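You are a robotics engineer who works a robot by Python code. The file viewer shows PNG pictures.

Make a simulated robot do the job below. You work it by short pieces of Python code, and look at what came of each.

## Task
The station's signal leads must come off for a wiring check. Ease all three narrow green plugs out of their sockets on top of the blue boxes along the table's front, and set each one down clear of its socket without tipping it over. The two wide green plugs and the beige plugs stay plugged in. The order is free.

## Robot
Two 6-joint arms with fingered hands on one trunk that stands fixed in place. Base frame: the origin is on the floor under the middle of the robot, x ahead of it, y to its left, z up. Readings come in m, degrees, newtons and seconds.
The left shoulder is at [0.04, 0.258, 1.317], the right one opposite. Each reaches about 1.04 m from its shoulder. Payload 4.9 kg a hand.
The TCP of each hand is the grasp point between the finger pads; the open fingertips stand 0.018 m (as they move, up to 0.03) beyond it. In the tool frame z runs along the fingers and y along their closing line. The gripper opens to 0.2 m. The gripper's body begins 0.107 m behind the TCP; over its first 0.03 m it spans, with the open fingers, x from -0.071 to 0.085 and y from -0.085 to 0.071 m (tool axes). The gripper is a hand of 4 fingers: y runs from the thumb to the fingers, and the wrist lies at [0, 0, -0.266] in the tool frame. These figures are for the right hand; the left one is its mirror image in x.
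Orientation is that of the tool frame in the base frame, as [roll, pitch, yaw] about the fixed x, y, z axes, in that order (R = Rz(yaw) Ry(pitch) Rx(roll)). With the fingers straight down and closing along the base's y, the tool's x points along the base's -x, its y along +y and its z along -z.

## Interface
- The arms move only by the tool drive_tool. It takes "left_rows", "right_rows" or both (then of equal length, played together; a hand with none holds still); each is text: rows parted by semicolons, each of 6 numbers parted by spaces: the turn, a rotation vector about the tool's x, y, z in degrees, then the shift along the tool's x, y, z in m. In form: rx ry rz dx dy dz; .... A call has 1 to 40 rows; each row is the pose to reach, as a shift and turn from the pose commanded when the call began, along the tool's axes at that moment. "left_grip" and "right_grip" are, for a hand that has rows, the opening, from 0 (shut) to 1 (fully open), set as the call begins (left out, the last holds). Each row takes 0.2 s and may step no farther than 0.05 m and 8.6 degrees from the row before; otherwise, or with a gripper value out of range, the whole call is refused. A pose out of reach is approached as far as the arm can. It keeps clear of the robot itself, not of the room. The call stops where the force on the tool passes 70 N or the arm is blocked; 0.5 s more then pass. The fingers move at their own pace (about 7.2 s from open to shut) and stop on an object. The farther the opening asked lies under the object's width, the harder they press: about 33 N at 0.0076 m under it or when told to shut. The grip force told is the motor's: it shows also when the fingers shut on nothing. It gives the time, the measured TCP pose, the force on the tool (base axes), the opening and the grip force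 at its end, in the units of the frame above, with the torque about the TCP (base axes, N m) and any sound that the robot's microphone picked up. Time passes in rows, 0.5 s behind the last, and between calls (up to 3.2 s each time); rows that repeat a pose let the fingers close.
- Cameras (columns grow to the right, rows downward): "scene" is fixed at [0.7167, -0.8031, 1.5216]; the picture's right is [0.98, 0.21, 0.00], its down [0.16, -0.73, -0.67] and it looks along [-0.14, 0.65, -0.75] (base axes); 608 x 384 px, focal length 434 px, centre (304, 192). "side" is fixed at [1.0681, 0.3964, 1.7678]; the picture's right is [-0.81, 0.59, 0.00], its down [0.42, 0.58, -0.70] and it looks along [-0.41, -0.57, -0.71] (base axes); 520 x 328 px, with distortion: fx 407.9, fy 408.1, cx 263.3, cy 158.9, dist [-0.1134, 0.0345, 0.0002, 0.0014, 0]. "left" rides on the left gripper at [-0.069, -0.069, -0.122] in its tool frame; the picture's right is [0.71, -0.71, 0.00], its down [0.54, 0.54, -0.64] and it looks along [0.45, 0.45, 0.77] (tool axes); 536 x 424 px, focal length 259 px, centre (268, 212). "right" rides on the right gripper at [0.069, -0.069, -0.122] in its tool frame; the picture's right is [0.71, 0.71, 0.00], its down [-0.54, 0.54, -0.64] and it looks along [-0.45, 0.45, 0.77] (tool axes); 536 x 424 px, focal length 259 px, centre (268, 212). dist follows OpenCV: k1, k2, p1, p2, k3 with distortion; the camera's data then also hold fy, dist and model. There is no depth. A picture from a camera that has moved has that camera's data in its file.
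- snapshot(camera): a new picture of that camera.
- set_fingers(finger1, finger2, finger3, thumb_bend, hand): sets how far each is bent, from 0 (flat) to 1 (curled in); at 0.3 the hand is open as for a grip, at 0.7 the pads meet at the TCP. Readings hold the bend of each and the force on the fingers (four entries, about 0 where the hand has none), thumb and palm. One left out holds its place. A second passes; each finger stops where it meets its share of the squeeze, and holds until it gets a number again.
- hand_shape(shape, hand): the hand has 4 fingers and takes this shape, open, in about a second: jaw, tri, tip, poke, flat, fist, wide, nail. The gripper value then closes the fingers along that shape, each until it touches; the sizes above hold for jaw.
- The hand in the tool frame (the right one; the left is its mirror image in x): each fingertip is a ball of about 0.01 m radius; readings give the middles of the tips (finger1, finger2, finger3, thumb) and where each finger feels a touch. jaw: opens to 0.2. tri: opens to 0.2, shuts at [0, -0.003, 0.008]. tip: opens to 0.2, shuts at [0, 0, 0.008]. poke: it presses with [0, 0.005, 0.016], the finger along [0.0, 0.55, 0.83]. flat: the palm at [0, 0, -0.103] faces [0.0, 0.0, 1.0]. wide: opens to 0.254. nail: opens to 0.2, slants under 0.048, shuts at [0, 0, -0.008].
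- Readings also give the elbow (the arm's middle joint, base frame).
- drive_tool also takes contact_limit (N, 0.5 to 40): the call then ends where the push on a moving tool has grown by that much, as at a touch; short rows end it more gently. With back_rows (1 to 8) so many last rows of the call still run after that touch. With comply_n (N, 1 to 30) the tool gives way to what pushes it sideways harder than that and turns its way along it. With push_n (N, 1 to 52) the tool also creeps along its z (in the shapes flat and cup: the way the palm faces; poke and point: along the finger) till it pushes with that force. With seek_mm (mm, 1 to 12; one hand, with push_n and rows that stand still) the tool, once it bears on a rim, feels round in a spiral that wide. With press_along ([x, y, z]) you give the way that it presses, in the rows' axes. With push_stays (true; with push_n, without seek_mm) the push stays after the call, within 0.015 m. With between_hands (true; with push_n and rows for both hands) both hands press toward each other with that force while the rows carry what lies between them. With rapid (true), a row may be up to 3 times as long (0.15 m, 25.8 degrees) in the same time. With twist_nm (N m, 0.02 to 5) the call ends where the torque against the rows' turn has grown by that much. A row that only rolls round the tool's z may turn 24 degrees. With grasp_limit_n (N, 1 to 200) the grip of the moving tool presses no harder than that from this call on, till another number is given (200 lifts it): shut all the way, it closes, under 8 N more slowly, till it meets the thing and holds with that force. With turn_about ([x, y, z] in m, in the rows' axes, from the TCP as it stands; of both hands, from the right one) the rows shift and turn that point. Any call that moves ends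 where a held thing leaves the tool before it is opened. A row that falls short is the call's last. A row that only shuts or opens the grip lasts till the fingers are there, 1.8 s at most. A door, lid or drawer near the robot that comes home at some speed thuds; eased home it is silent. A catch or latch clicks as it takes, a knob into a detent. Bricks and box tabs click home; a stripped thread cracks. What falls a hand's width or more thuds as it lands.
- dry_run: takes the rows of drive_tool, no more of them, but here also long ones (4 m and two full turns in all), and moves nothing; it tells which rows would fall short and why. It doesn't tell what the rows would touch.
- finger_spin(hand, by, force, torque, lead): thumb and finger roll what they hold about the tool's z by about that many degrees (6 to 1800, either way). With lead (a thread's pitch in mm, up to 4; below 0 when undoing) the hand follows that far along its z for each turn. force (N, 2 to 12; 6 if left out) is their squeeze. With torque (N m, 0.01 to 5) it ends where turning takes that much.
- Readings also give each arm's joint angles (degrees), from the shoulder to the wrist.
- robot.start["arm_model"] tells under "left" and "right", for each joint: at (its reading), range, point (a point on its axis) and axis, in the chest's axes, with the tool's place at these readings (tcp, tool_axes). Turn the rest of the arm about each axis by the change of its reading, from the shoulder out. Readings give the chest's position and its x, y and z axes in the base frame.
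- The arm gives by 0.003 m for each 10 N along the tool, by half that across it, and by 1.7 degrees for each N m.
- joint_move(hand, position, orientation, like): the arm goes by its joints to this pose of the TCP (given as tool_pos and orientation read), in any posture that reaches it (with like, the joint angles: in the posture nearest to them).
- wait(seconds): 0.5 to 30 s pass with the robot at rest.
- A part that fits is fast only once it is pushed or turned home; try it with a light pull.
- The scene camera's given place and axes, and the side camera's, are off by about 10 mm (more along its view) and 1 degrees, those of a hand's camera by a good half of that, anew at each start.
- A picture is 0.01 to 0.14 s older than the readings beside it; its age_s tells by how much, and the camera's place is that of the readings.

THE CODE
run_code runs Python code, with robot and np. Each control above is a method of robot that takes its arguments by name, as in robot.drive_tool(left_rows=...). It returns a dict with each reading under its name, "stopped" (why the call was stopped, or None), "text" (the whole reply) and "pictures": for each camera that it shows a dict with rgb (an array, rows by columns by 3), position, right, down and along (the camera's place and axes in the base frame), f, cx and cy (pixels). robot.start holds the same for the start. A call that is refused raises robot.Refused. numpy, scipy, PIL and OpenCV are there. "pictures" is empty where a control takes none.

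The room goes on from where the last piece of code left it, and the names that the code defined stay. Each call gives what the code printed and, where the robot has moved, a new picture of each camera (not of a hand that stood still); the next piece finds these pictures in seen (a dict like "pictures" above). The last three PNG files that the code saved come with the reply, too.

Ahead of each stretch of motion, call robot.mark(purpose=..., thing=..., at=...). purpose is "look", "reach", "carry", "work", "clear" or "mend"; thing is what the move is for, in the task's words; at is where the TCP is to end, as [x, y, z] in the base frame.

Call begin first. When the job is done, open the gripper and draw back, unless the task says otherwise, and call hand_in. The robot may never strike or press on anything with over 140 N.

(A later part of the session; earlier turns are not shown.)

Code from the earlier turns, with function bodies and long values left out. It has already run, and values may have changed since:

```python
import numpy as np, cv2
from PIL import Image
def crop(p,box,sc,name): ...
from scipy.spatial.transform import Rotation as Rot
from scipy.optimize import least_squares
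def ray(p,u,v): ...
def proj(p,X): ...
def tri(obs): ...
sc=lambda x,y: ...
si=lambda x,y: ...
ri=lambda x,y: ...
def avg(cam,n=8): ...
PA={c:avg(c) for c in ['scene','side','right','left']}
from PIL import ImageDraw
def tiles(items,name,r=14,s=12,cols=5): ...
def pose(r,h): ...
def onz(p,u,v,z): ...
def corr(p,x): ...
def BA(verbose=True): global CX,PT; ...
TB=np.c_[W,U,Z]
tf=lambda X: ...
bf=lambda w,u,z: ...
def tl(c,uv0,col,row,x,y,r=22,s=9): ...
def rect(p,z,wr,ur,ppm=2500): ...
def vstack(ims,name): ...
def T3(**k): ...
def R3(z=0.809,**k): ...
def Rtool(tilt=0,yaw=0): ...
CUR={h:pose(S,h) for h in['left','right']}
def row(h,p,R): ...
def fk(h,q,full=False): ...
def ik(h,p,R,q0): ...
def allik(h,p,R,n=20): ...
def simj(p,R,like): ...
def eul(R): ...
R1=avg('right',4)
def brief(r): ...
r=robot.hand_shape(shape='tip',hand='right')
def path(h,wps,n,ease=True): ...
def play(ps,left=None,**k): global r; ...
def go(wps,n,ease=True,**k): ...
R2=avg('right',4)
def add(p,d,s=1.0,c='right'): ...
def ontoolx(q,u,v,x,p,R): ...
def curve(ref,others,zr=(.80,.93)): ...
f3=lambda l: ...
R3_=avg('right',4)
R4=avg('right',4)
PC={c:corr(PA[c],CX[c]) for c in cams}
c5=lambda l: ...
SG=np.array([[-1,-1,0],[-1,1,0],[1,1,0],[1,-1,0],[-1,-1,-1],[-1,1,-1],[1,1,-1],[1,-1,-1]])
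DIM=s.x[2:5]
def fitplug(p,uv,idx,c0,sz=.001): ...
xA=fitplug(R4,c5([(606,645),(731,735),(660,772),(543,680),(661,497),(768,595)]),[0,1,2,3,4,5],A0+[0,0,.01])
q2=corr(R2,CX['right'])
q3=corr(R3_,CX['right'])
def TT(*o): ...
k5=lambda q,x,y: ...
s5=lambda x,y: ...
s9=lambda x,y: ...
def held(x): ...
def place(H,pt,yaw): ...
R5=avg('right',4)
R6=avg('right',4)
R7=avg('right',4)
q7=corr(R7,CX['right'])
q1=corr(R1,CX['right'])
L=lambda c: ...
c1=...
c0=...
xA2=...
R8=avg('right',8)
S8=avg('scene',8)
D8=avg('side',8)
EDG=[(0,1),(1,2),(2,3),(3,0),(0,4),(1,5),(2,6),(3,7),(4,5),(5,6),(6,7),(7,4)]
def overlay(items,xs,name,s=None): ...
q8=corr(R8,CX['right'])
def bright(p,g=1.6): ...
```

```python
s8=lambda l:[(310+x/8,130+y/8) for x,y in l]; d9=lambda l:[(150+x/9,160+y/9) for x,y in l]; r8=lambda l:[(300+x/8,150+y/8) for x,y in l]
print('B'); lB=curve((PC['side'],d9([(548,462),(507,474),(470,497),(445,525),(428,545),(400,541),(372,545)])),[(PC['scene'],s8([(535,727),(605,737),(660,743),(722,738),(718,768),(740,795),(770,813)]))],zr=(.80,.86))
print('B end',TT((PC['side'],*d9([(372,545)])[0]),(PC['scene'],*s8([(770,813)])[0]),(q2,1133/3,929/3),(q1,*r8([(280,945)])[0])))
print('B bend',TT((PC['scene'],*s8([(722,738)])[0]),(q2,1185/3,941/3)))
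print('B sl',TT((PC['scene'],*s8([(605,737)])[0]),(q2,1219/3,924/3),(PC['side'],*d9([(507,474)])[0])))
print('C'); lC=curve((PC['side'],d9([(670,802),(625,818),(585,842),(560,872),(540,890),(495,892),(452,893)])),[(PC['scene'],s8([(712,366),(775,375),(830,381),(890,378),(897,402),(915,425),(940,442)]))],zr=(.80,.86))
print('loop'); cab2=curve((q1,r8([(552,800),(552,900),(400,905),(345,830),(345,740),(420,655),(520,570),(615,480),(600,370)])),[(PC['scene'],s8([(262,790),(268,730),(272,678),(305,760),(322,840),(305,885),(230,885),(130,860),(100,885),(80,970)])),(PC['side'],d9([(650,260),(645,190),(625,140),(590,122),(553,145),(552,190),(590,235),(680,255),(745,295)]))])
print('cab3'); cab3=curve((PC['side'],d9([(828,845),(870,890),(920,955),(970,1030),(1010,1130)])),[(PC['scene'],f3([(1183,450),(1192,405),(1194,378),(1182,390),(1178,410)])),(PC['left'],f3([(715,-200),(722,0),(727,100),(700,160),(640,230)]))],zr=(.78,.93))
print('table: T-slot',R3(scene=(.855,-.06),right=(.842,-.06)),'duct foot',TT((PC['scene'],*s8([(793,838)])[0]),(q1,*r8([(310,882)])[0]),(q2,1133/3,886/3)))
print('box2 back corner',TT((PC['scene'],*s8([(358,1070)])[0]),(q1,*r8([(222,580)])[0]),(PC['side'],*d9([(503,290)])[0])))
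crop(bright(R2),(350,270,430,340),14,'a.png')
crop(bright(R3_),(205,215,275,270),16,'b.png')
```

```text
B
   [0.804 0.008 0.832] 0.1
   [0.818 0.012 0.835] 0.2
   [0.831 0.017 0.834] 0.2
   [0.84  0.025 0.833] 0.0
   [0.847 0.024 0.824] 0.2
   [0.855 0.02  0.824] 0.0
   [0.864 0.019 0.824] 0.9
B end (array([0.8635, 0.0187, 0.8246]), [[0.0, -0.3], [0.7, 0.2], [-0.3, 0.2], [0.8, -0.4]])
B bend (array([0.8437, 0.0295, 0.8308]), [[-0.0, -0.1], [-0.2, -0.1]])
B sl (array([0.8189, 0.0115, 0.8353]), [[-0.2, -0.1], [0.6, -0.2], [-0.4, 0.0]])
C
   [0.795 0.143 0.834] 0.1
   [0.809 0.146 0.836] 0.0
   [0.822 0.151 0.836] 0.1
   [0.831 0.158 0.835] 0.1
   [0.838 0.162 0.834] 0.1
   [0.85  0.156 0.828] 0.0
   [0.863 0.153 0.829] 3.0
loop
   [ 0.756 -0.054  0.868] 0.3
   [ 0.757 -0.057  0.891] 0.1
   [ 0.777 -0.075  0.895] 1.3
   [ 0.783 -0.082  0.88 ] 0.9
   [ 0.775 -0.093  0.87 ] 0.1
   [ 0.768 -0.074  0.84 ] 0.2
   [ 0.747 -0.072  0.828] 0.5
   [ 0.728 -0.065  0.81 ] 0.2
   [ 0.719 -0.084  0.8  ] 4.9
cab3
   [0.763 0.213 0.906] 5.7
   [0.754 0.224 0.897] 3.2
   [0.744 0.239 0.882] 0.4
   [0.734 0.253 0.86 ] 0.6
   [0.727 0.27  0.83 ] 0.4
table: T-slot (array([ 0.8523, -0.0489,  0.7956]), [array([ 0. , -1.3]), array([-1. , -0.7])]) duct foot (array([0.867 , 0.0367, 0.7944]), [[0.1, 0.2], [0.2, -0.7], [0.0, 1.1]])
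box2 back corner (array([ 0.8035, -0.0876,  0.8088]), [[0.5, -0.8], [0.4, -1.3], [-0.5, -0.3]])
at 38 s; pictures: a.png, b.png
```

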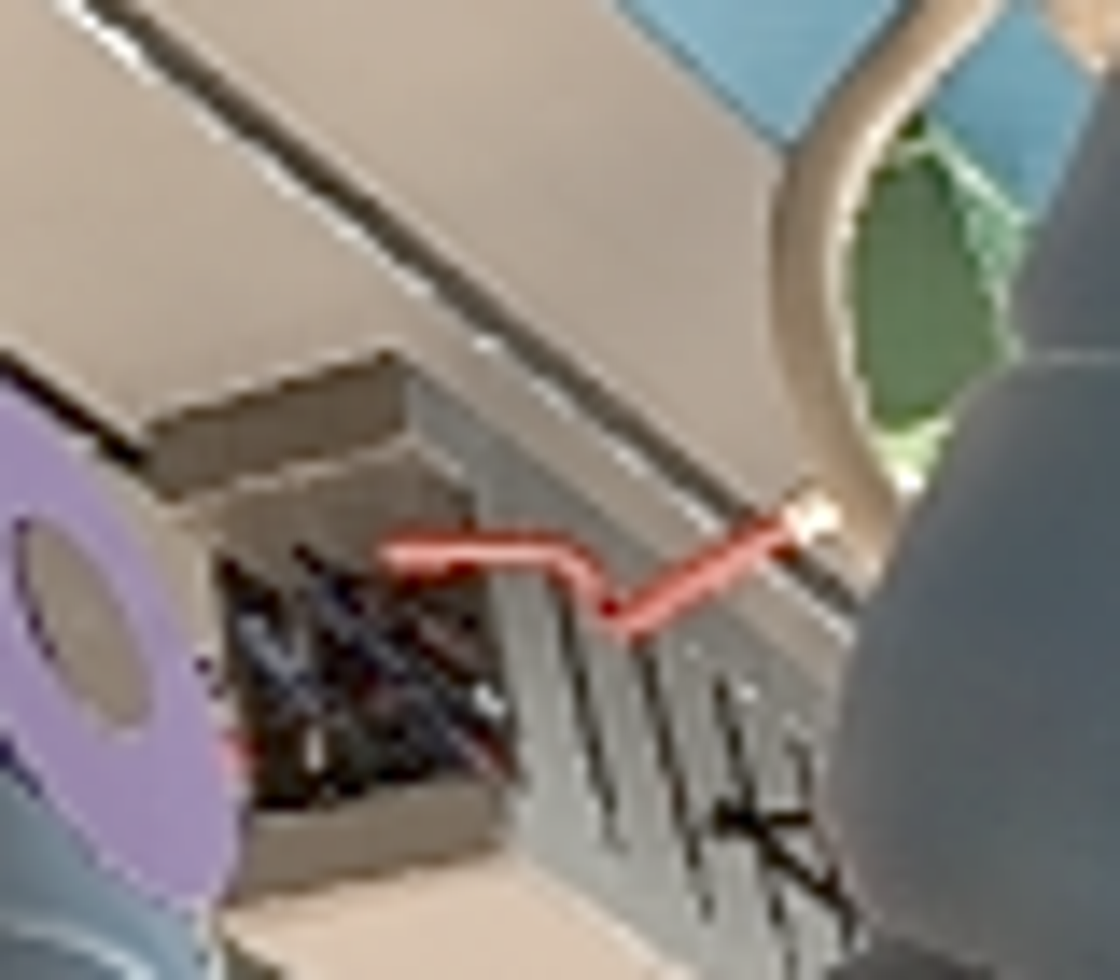

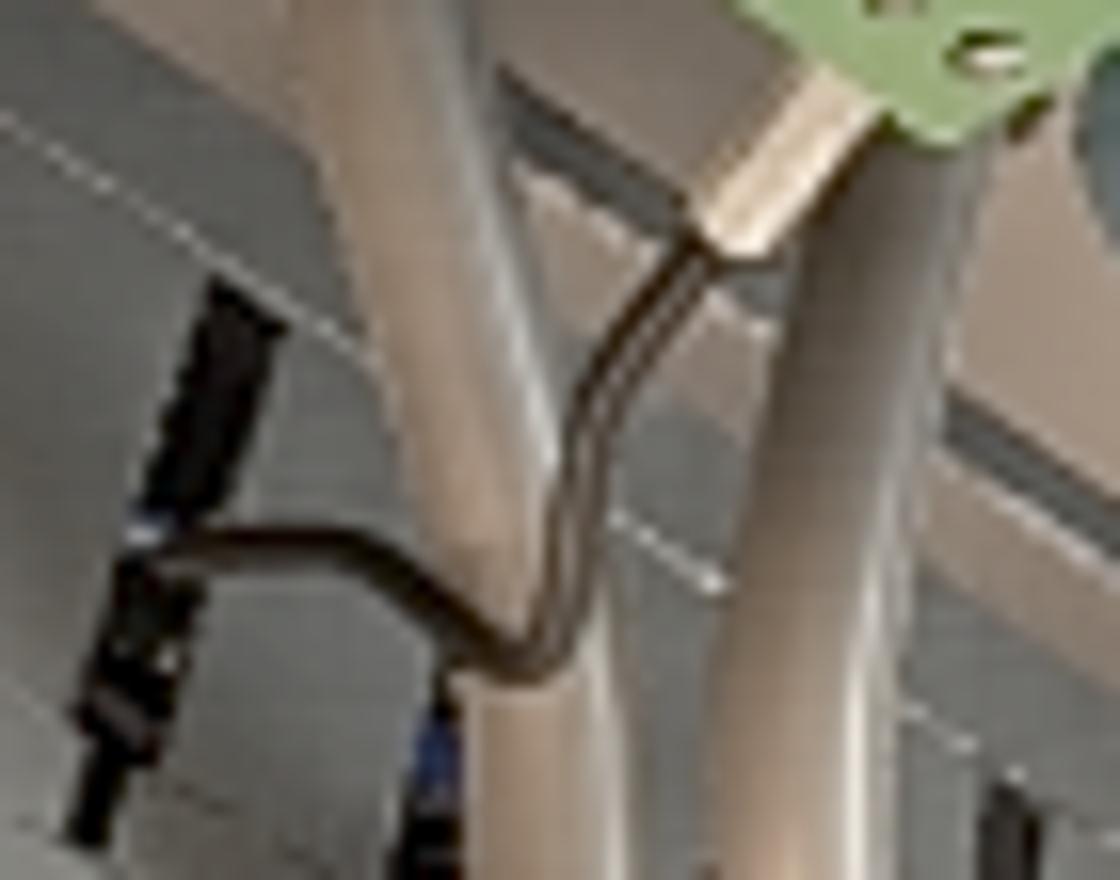

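```python
from scipy.optimize import minimize
def resamp(c,n):
    c=np.array(c); d=np.r_[0,np.cumsum(np.linalg.norm(np.diff(c,axis=0),axis=1))]
    return np.array([np.interp(np.linspace(0,d[-1],n+1),d,c[:,i]) for i in range(3)]).T
class Lead:
    def __init__(s,pts,base,n=10):   # mm, anchor first; base = centre of plug's underside when seated
        s.p=resamp(pts,n); s.d=np.diff(s.p,axis=0); s.off=np.array(base)-s.p[-1]; s.n=n; s.l=np.linalg.norm(s.d,axis=1).mean()
        s.k=np.r_[2,np.ones(n-1),2]/s.l
    def fk(s,x):
        Rs=Rot.from_rotvec(x.reshape(-1,3)).as_matrix(); R=np.eye(3); P=[s.p[0]]
        for i in range(s.n): R=R@Rs[i]; P.append(P[-1]+R@s.d[i])
        R=R@Rs[-1]; return np.array(P),P[-1]+R@s.off,R
    def solve(s,base,Rp,x0=None,obst=None):
        Kp,Kr=1.,300.
        def f(x):
            P,b,R=s.fk(x); r=[np.repeat(np.sqrt(s.k),3)*x,Kp**.5*(b-base),Kr**.5*Rot.from_matrix(R@Rp.T).as_rotvec()]
            if obst is not None: r.append(.3*np.maximum(0,4.3-np.linalg.norm(resamp(P,20)[:,None]-obst[None],axis=2).min(1)))
            return np.concatenate(r)
        o=least_squares(f,np.zeros(3*s.n+3) if x0 is None else x0,method='lm',max_nfev=6000); P,b,R=s.fk(o.x)
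        return Kp*(b-base),Kr*Rot.from_matrix(R@Rp.T).as_rotvec(),P,o.x
LA=Lead([(862,-266,829),(847,-263,829),(838,-255,838),(821,-265,837),(808.5,-268.7,835.7)],(785.8,-280.3,816.1))
LB=Lead([(863.5,18.7,824.6),(849,23,825),(843.5,29,832),(831,17,834),(818.9,11.5,835.3)],(796.5,-.5,816.1))
LC=Lead([(863,153,828),(849,156,828),(838,163,835),(822,151,836),(809,146,836)],(787,133.3,816.1))
Rz=lambda a:Rot.from_euler('z',a,degrees=True).as_matrix()
def show(Ld,base,yaw,Rp=None,mg=None,**k):
    Rp=Rz(yaw) if Rp is None else Rp
    Fo,M,P,x=Ld.solve(np.array(base,float),Rp,**k); Fo=Rz(yaw).T@Fo; M=Rz(yaw).T@M
    print(base,yaw,'F*1e3',(Fo*1e3).round(2),'M*1e3',(M*1e3).round(1),'need mg*1e3',round(1e3*(abs(M[1])/6.3+Fo[2]),2)); return P
print(LA.l*10,LB.l*10,LC.l*10)
Rl=Rot.from_rotvec(xA2[3:]).as_matrix(); bl=np.array([785.1,-237.1,834.6])+Rl@[0,0,-24.5]
print(show(LA,bl.round(1),-33,Rl).round())
Rp=Rot.from_rotvec(xA[3:]).as_matrix(); print(show(LA,(xA[:3]*1e3+Rp@[0,0,-14.5]).round(1),0,Rp).round())
for b,y in [((789,-237,809),-24),((789,-237,809),-33),((787,-237,809),-33),((785,-237,809),-33),((783,-237,809),-33),((793,-237,809),-33),((793,-237,809),-42)]: show(LA,b,y)
```

```text
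61.82378147651606 54.63972162970377 61.72212098828396
[ 788.7 -239.2  810.5] -33 F*1e3 [ 4.01 -0.49 -0.71] M*1e3 [ -0.7 128.6 -77.5] need mg*1e3 19.69
[[ 862. -266.  829.]
 [ 856. -264.  829.]
 [ 850. -262.  829.]
 [ 846. -258.  831.]
 [ 844. -253.  834.]
 [ 841. -249.  836.]
 [ 835. -248.  836.]
 [ 828. -247.  836.]
 [ 822. -245.  836.]
 [ 817. -242.  835.]
 [ 811. -240.  834.]]
[ 783.6 -279.6  835.9] 0 F*1e3 [ 4.41  0.16 -2.97] M*1e3 [-48.  173.5 -62.3] need mg*1e3 24.56
[[ 862. -266.  829.]
 [ 856. -265.  830.]
 [ 850. -265.  831.]
 [ 845. -263.  834.]
 [ 841. -260.  839.]
 [ 838. -259.  842.]
 [ 833. -261.  844.]
 [ 827. -264.  846.]
 [ 822. -266.  848.]
 [ 816. -267.  850.]
 [ 809. -268.  851.]]
(789, -237, 809) -24 F*1e3 [ 1.42 -1.76  0.4 ] M*1e3 [ 40.2  10.6 -97.5] need mg*1e3 2.08
(789, -237, 809) -33 F*1e3 [-1.86 -1.    0.52] M*1e3 [ 30.3 -66.8 -10.9] need mg*1e3 11.13
(787, -237, 809) -33 F*1e3 [ 0.15 -0.85  0.45] M*1e3 [ 24.6 -19.3 -36.8] need mg*1e3 3.51
(785, -237, 809) -33 F*1e3 [ 3.8  -0.51  0.35] M*1e3 [ 14.4  62.5 -78.2] need mg*1e3 10.27
(783, -237, 809) -33 F*1e3 [13.07  0.52  0.22] M*1e3 [ -10.3  256.4 -169.7] need mg*1e3 40.91
(793, -237, 809) -33 F*1e3 [-4.13 -1.08  0.62] M*1e3 [  36.1 -124.8   23.5] need mg*1e3 20.43
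(793, -237, 809) -42 F*1e3 [-4.92 -1.83  0.7 ] M*1e3 [  59.1 -150.    32.8] need mg*1e3 24.5
at 38 s; pictures: none, as the robot has not moved
```

```python
def best(Ld,u,z,w0,y0):
    st={'x':None}
    def f(v):
        Fo,M,P,x=Ld.solve(np.array([v[0],u,z]),Rz(v[1]),st['x']); st['x']=x; M=Rz(v[1]).T@M; return np.array([M[1],M[2]])*1e3
    v=np.array([w0,y0],float)
    for i in range(6):
        f0=f(v)
        if np.abs(f0).max()<1: break
        J=np.c_[(f(v+[.3,0])-f0)/.3,(f(v+[0,.5])-f0)/.5]; dv=-np.linalg.solve(J,f0); v+=dv/max(1,abs(dv[0])/4,abs(dv[1])/10)
    return show(Ld,(round(v[0],1),u,z),round(v[1],1),x0=st['x'])
import time; t0=time.time()
print('A')
for u,w,y in [(-310,796,30),(-315,799,35),(-250,785,-22)]: print(best(LA,u,809,w,y)[5:8].round().tolist())
print('B box')
for u,w,y in [(-18,803,18),(26,793,-22)]: best(LB,u,809,w,y)
print('B table')
for u,w,y in [(-25,812,25),(-32,817,35),(-40,825,45)]: best(LB,u,794,w,y)
print('C')
for u,w,y in [(165,786,-24),(175,788,-31),(108,795,24)]: print(best(LC,u,809,w,y)[5:8].round().tolist())
print(time.time()-t0)
print('greyC'); g3=curve((PC['side'],d9([(612,1020),(575,975),(530,962),(450,985),(300,1070)])),[(PC['scene'],s8([(865,395),(900,345),(960,305),(1040,272),(1150,272),(1280,280)]))],zr=(.79,.9))
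```

```text
A
(np.float64(800.4), -310, 809) 28.8 F*1e3 [1.08 0.54 0.47] M*1e3 [-2.7 -0.1  0.2] need mg*1e3 0.49
[[833.0, -264.0, 835.0], [830.0, -270.0, 833.0], [827.0, -275.0, 832.0]]
(np.float64(805.9), -315, 809) 35.9 F*1e3 [1.11 0.57 0.48] M*1e3 [-3.3  0.2  0.1] need mg*1e3 0.51
[[833.0, -266.0, 835.0], [831.0, -271.0, 833.0], [828.0, -277.0, 832.0]]
(np.float64(781.3), -250, 809) -31.6 F*1e3 [1.07 0.28 0.42] M*1e3 [ 2.   1.9 -0.8] need mg*1e3 0.71
[[837.0, -253.0, 834.0], [831.0, -254.0, 833.0], [825.0, -255.0, 832.0]]
B box
(np.float64(803.6), -18, 809) 17.0 F*1e3 [1.45 0.8  0.58] M*1e3 [-1.6 -0.3  0.1] need mg*1e3 0.63
(np.float64(788.8), 26, 809) -30.1 F*1e3 [1.3  0.51 0.54] M*1e3 [ 2.7 -1.7  0.2] need mg*1e3 0.82
B table
(np.float64(804.5), -25, 794) 16.7 F*1e3 [7.44 3.95 4.12] M*1e3 [-5.8  0.1  0.1] need mg*1e3 4.13
(np.float64(811.5), -32, 794) 25.6 F*1e3 [7.43 3.95 4.12] M*1e3 [-6.1 -0.1  0.1] need mg*1e3 4.13
(np.float64(823.0), -40, 794) 38.3 F*1e3 [7.41 3.97 4.11] M*1e3 [-7.  -0.5  0.7] need mg*1e3 4.19
C
(np.float64(780.5), 165, 809) -32.8 F*1e3 [0.85 0.28 0.39] M*1e3 [ 3.3 -2.   0.6] need mg*1e3 0.71
[[837.0, 165.0, 832.0], [831.0, 164.0, 831.0], [824.0, 162.0, 830.0]]
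(np.float64(782.1), 175, 809) -42.1 F*1e3 [0.95 0.31 0.38] M*1e3 [2.6 0.4 0.9] need mg*1e3 0.45
[[838.0, 167.0, 831.0], [831.0, 166.0, 831.0], [825.0, 165.0, 830.0]]
(np.float64(800.4), 108, 809) 24.2 F*1e3 [1.03 0.58 0.42] M*1e3 [-2.2  0.3 -0.1] need mg*1e3 0.47
[[834.0, 154.0, 832.0], [831.0, 148.0, 831.0], [828.0, 143.0, 830.0]]
2.4544193744659424
greyC
   [0.825 0.189 0.798] 1.5
   [0.833 0.185 0.822] 0.0
   [0.846 0.19  0.843] 0.0
   [0.869 0.2   0.859] 0.1
   [0.913 0.218 0.864] 0.2
at 38 s; pictures: none, as the robot has not moved
```

```python
ims=[]
for p,b,Rp in [(R3_,(785.8,-280.3,816.1),np.eye(3)),(R4,(783.6,-279.6,835.9),Rot.from_rotvec(xA[3:]).as_matrix()),(R5,(788,-236.7,819.5),Rz(-24)),(R6,(788.5,-237,809),Rz(-24)),(R8,bl,Rl)]:
    P=LA.solve(np.array(b),Rp)[2]; uv=proj(corr(p,CX['right']),P/1e3@TB.T); u0,v0=(uv.mean(0)-33).astype(int)
    im=Image.fromarray(bright(p)['rgb']).crop((u0,v0,u0+66,v0+66)).resize((528,528),Image.BICUBIC); d=ImageDraw.Draw(im)
    for x,y in (uv-[u0,v0])*8: d.ellipse([x-2,y-2,x+2,y+2],fill='red')
    for X in [(0.839,-0.250,0.841)]:
        x,y=(proj(corr(p,CX['right']),bf(*X))-[u0,v0])*8; d.ellipse([x-3,y-3,x+3,y+3],fill='cyan')
    ims.append(im)
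uv=proj(PC['scene'],P/1e3@TB.T); u0,v0=(uv.mean(0)-22).astype(int)
im=Image.fromarray(bright(S8)['rgb']).crop((u0,v0,u0+44,v0+44)).resize((528,528),Image.BICUBIC); d=ImageDraw.Draw(im)
for x,y in (uv-[u0,v0])*12: d.ellipse([x-2,y-2,x+2,y+2],fill='red')
ims.append(im)
o=Image.new('RGB',(528*3,528*2))
for i,a in enumerate(ims): o.paste(a,(528*(i%3),528*(i//3)))
o.save('a.png')
```

```text
at 38 s; pictures: a.png
```

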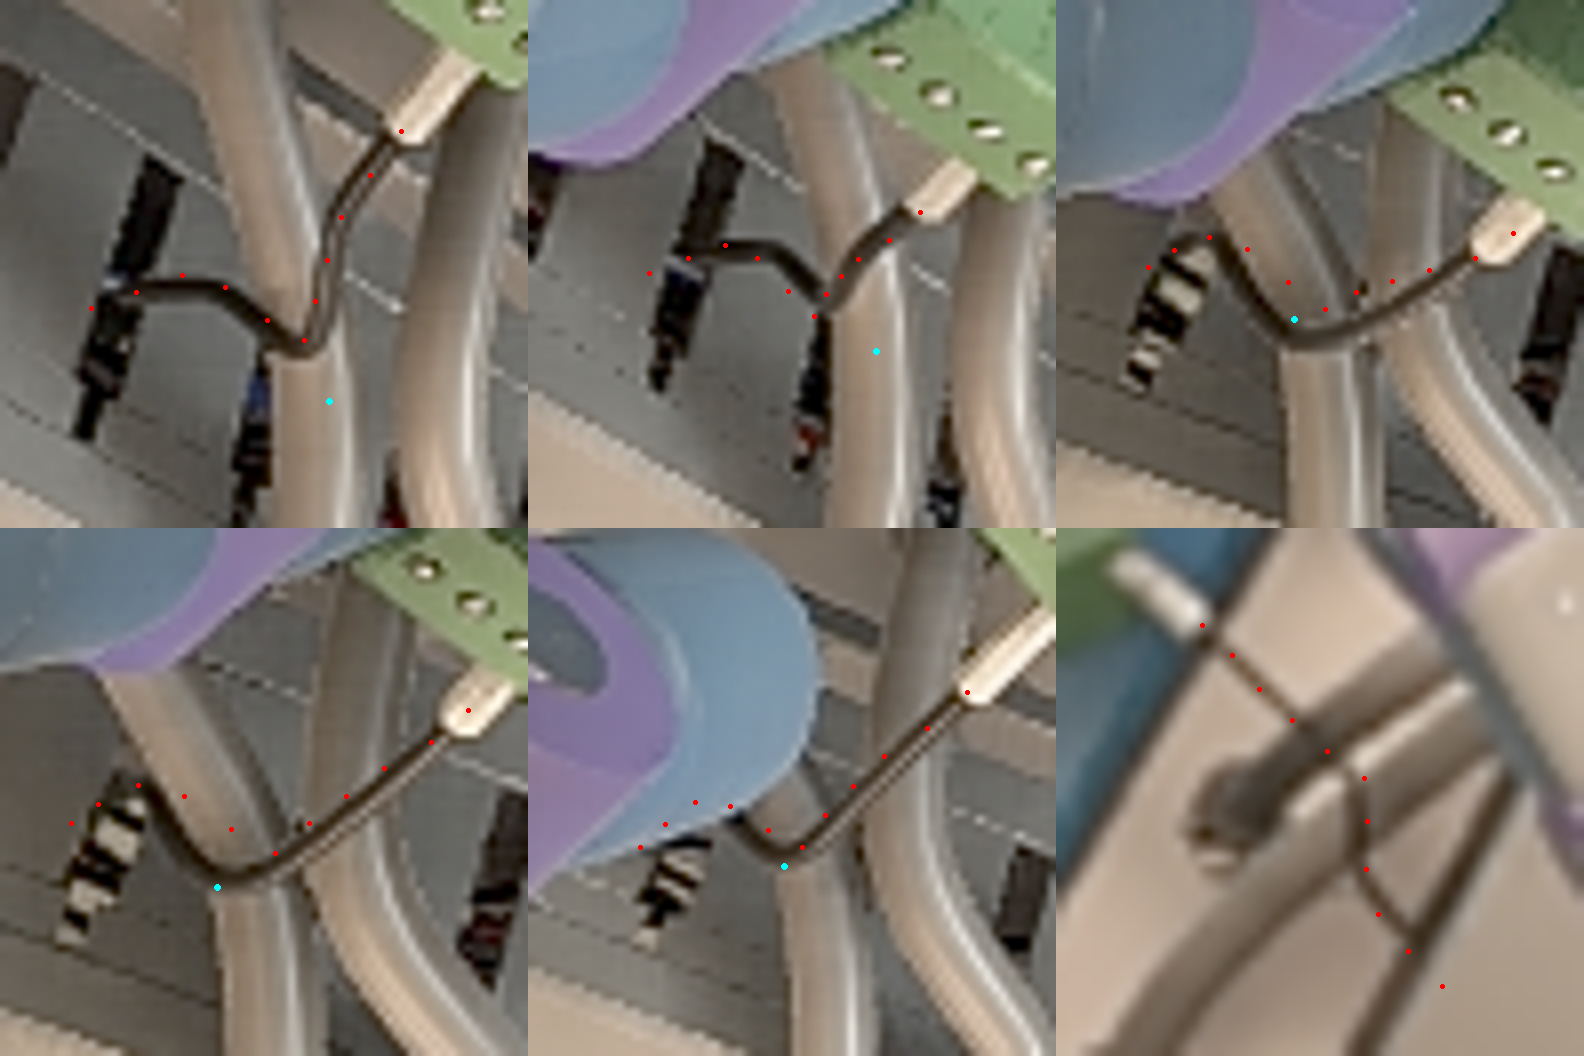

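```python
CUR['right']=pose(r,'right')
Rm=Rtool(21,-33); pin=bf(.7872,-.238,.8245); pm=pin-Rm@[0,0,.008]
robot.mark(purpose='mend',thing='narrow green plug on the right blue box',at=pm.round(4).tolist())
go([(pm+[0,0,.025],Rm),(pm,Rm)],12,contact_limit=4)
R9=avg('right',4); crop(bright(R9),(180,130,330,260),8,'a.png')
```

```text
t 40.5 stop None tcp [ 0.7832 -0.2369  0.831 ] [-179.8, 20.8, 127.3] F(w,u,z) [0.2 0.4 0. ] T [-0.03 -0.01 -0.01] grip 0.0353 0.0
  bend [0.0, 0.63, 0.0, 0.63] ff [0.1, 0.0, 0.0, 0.0, 0.0, 0.0] tips [[0.1451, 0.0003, -0.0134], [-0.0003, 0.0266, 0.0078], [-0.1457, 0.0004, -0.0128], [-0.0003, -0.0272, 0.0072]]
  > right joints allow a turn about the tool's z of: [170.0, -160.0]
at 40 s; pictures: scene, right, side, a.png
```

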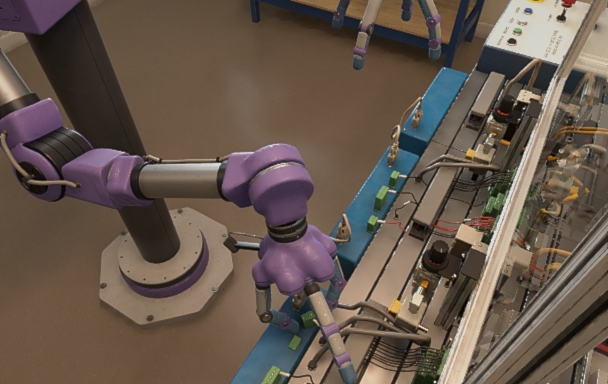

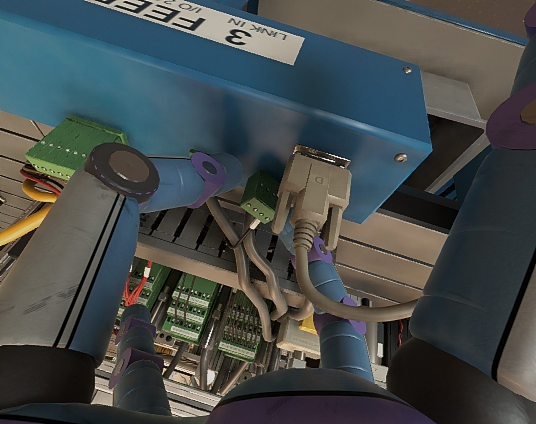

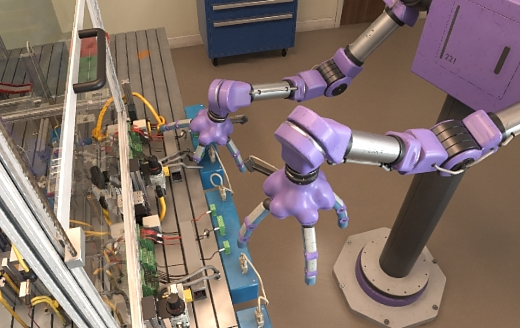

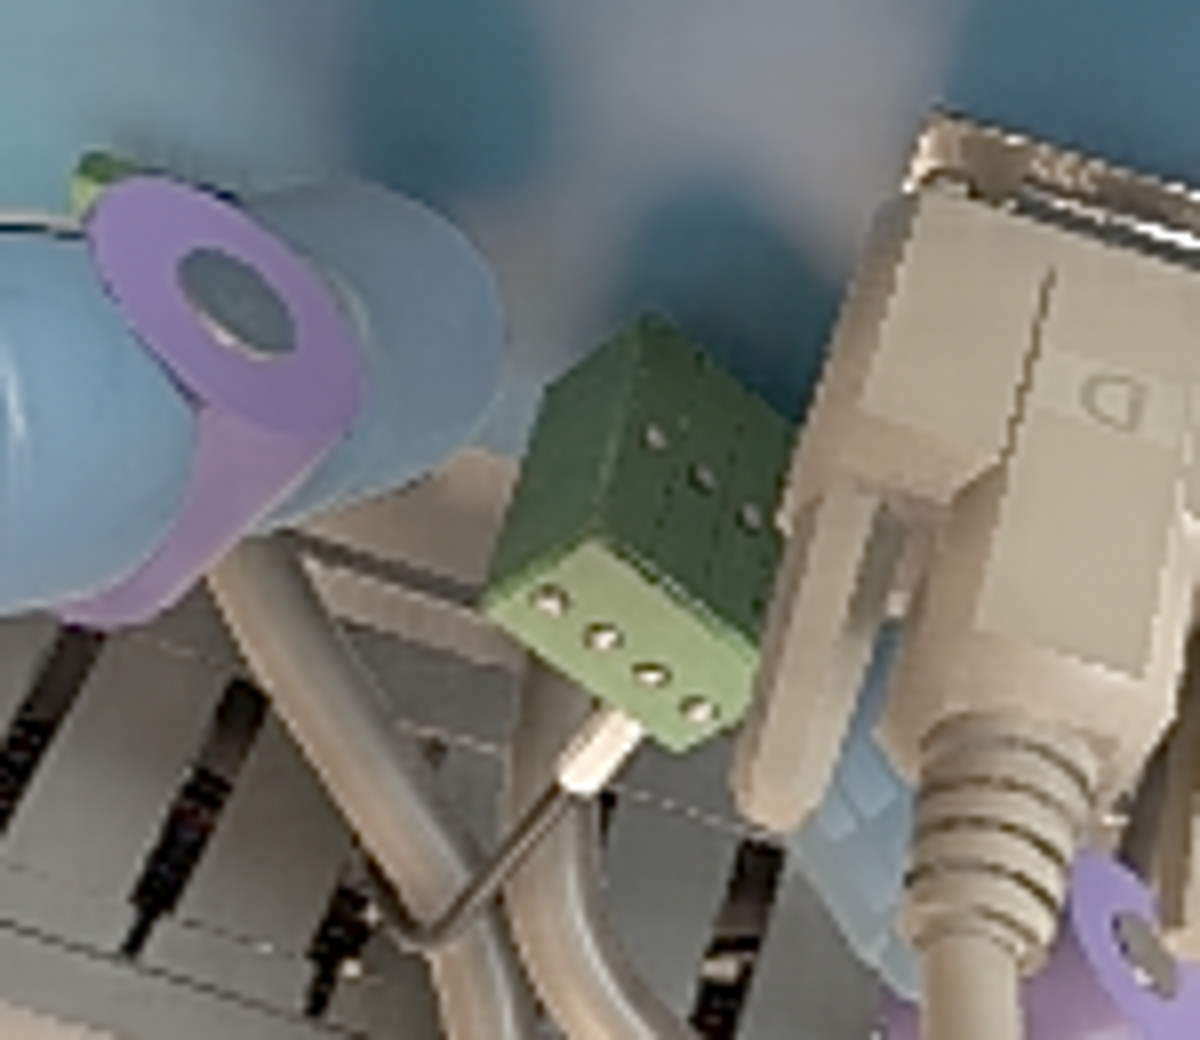

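```python
c8=lambda l:np.array([(180+x/8,130+y/8) for x,y in l])
x9=fitplug(R9,c8([(594,533),(676,756),(481,607),(647,311),(547,388)]),[0,2,3,4,7],np.array([.789,-.237,.8243]))
r=robot.set_fingers(finger2=0.70,thumb_bend=0.70,hand='right'); brief(r)
R10=avg('right',4); crop(bright(R10),(180,130,330,260),8,'a.png')
crop(bright(avg('scene',4)),(290,295,370,375),14,'b.png')
```

```text
pinch pt [ 0.7857 -0.2404  0.8255] rot about w,u,z [ -3.2  -7.9 -33.4] [-0.1  0.1  0.  -1.9 -0.3  0.2  1.   0.5 -0.5  0.7  1.2]
t 41.9 stop None tcp [ 0.7834 -0.2383  0.8334] [-179.9, 20.9, 127.3] F(w,u,z) [-1.6 -1.2  3.2] T [ 0.01 -0.07  0.01] grip 0.1315 7.0
  bend [0.0, 0.59, 0.0, 0.73] ff [0.0, 5.9, 0.0, 0.0, 7.8, 0.1] tips [[0.1451, 0.0003, -0.0134], [-0.0003, 0.03, 0.016], [-0.1457, 0.0004, -0.0128], [0.0003, -0.0026, 0.0045]]
  > left_mean force: [0.02, -0.04, 0.1]
  > right_mean force: [-0.86, -0.52, 1.92]
  > right_touch: [-, [-0.0005, 0.025, 0.012], -, [0.0001, 0.0048, 0.0071]]
at 43 s; pictures: scene, right, side, a.png, b.png
```

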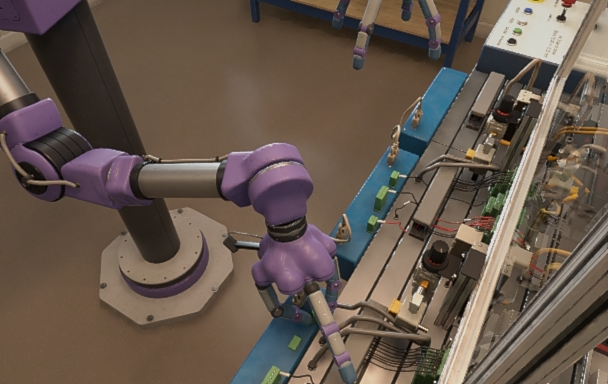

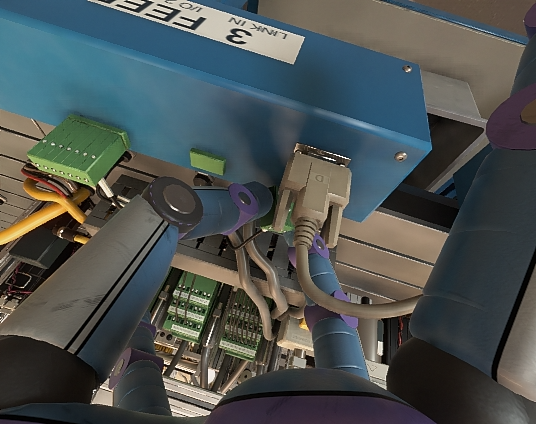

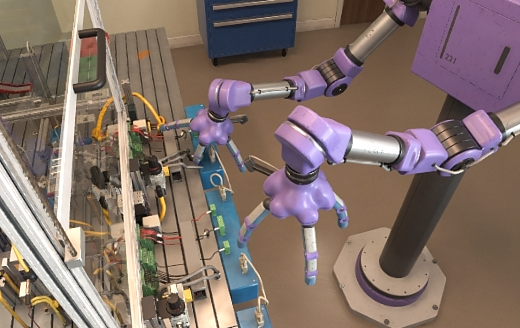

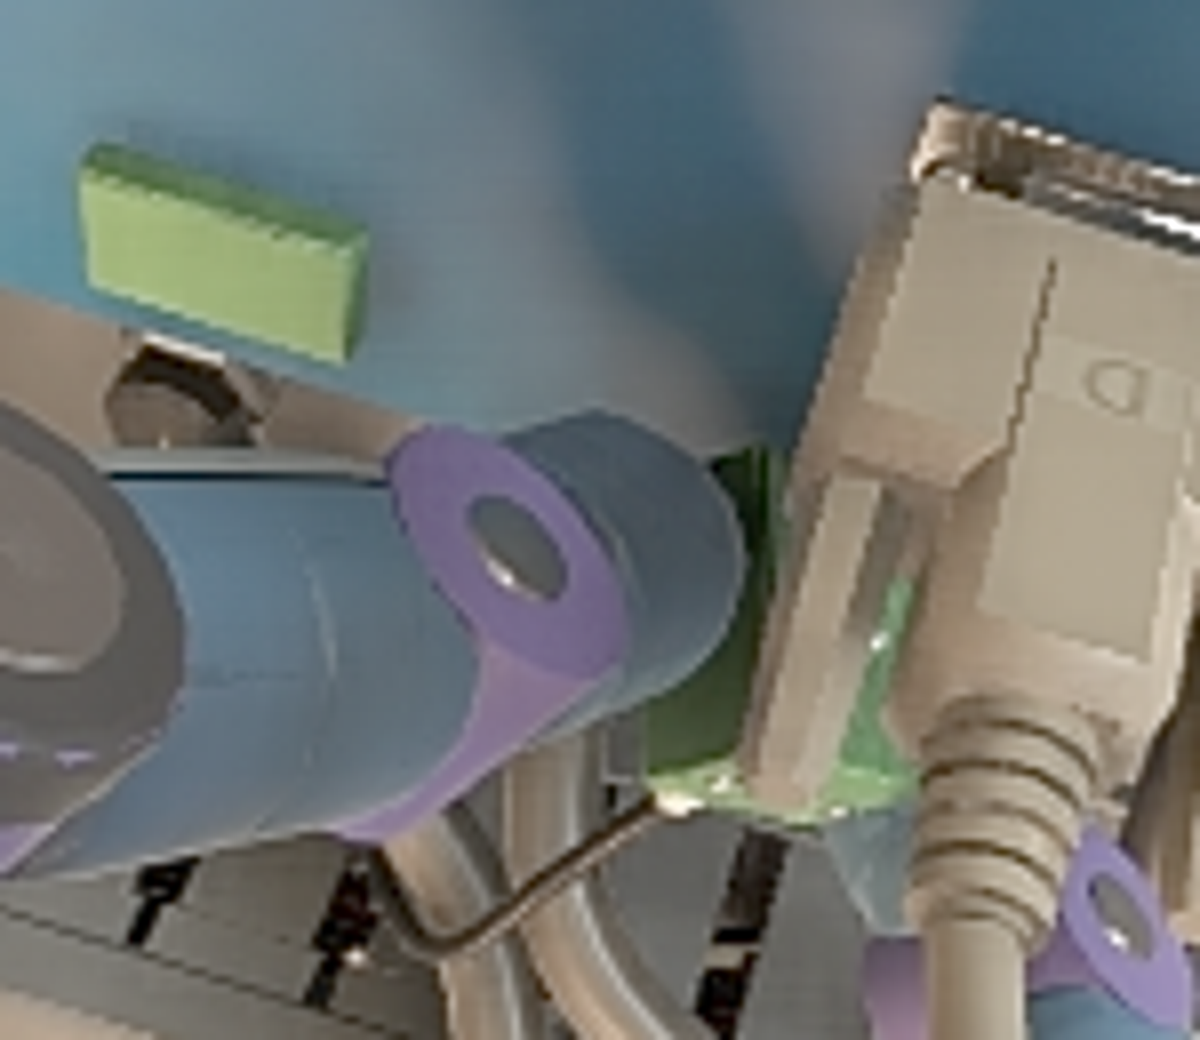

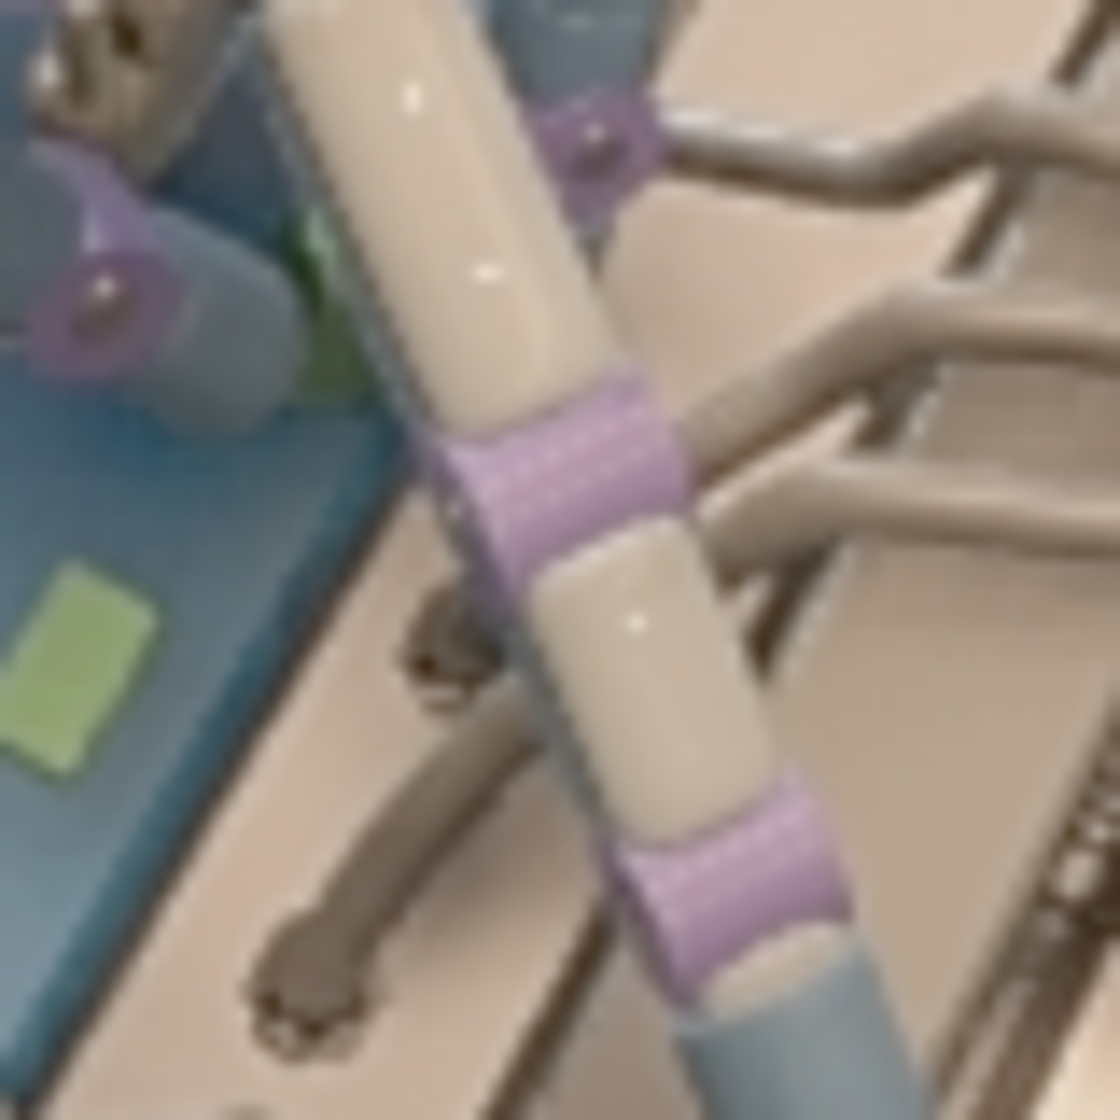

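```python
R10=avg('right',8); S10=avg('scene',8); D10=avg('side',8)
crop(bright(R10),(245,170,315,245),16,'a.png')
crop(bright(D10),(165,125,235,185),18,'b.png')
p10,Rr10=pose(r,'right')
for v in [[-0.0005,0.025,0.012],[0.0001,0.0048,0.0071],[-0.0003,0.03,0.016],[0.0003,-0.0026,0.0045]]: print(tf(p10+Rr10@v))
```

```text
[ 0.801  -0.22    0.8223]
[ 0.788  -0.2356  0.8267]
[ 0.8048 -0.2165  0.8185]
[ 0.783  -0.2412  0.8291]
at 43 s; pictures: a.png, b.png
```

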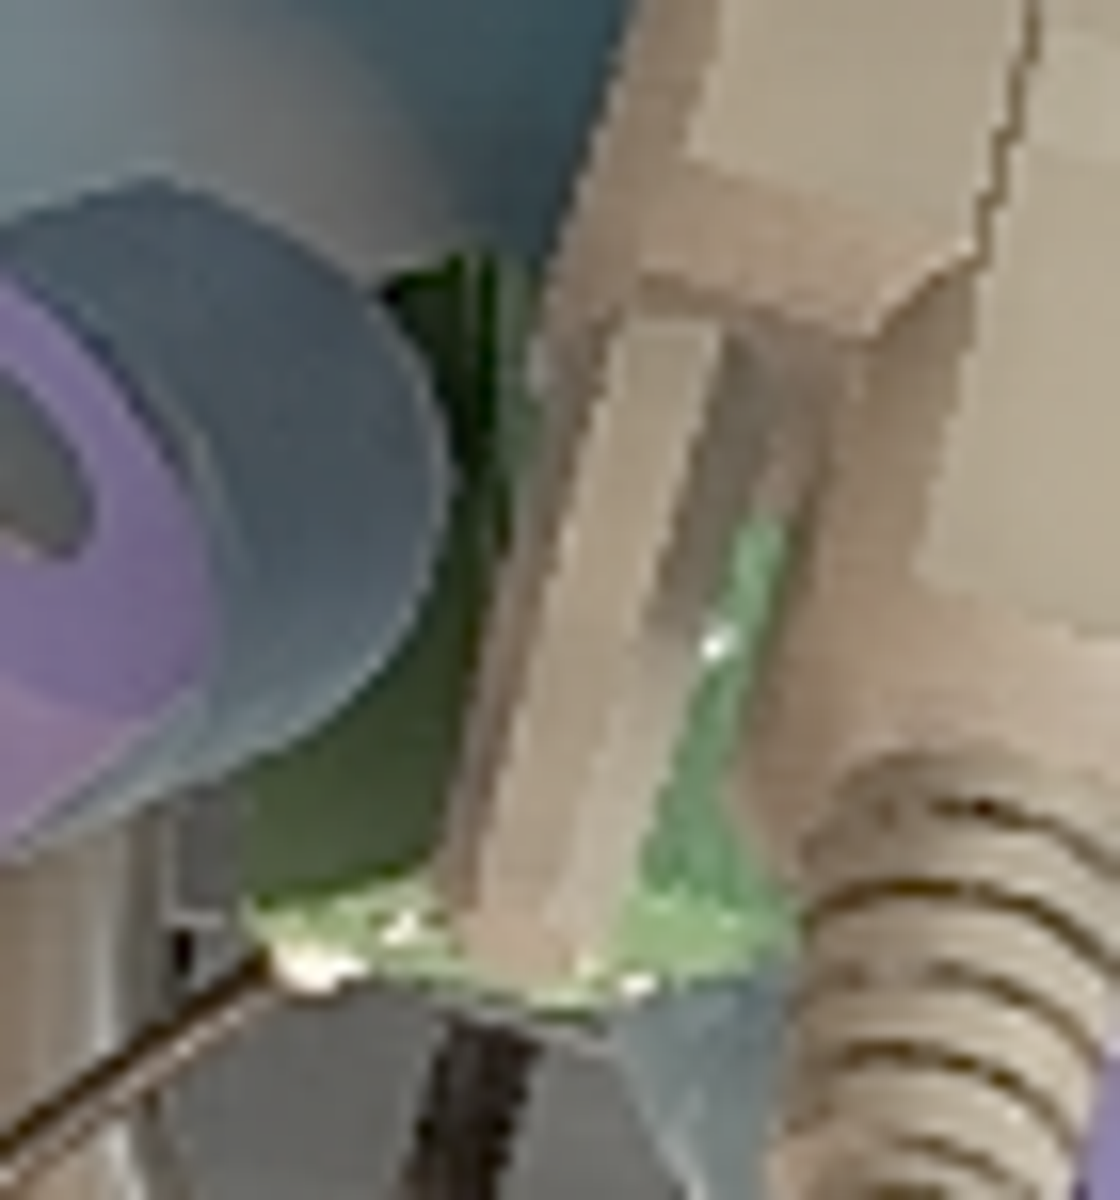

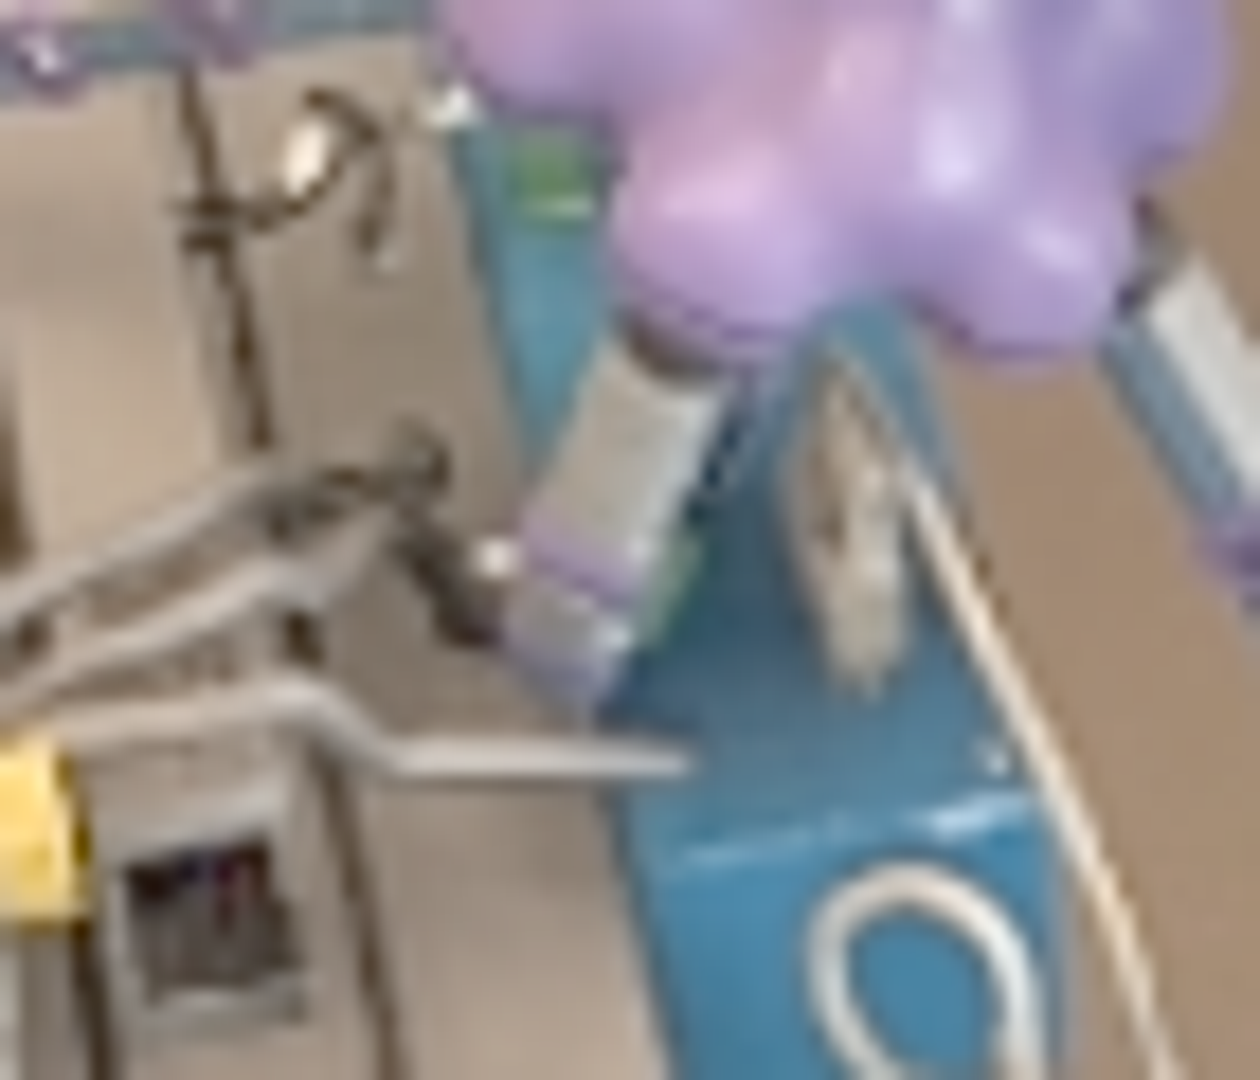

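```python
c16=lambda l:np.array([(245+x/16,170+y/16) for x,y in l])
x10=fitplug(R10,c16([(492,858),(795,945),(555,1008),(245,912),(497,243)]),[0,1,2,3,4],np.array([.795,-.228,.826]),sz=.003)
Rp=Rot.from_rotvec(x10[3:]); print('up',Rp.apply([0,0,1]),'euler zxy',Rp.as_euler('ZXY',degrees=True)); print(x10[:3]+Rp.apply(SG*DIM+[0,0,.01]))
overlay([(R10,'right',45),(S10,'scene',15),(D10,'side',15)],[x10],'a.png')
```

```text
pinch pt [ 0.7952 -0.2271  0.8281] rot about w,u,z [-22.    7.8 -42.7] [ 0.7 -0.6  1.3  1.  -0.4 -1.1 -1.  -0.5 -0.6  1.2  0.7]
up [0.255  0.2909 0.9221] euler zxy [-43.4782 -22.7426  -0.8693]
[[ 0.7864 -0.2266  0.8412]
 [ 0.7995 -0.2128  0.8332]
 [ 0.809  -0.2217  0.8334]
 [ 0.7959 -0.2355  0.8414]
 [ 0.7801 -0.2337  0.8186]
 [ 0.7932 -0.2199  0.8106]
 [ 0.8028 -0.2289  0.8108]
 [ 0.7897 -0.2427  0.8188]]
right origin 232 168 scale 6
scene origin 300 300 scale 18
side origin 184 141 scale 18
at 43 s; pictures: a.png
```

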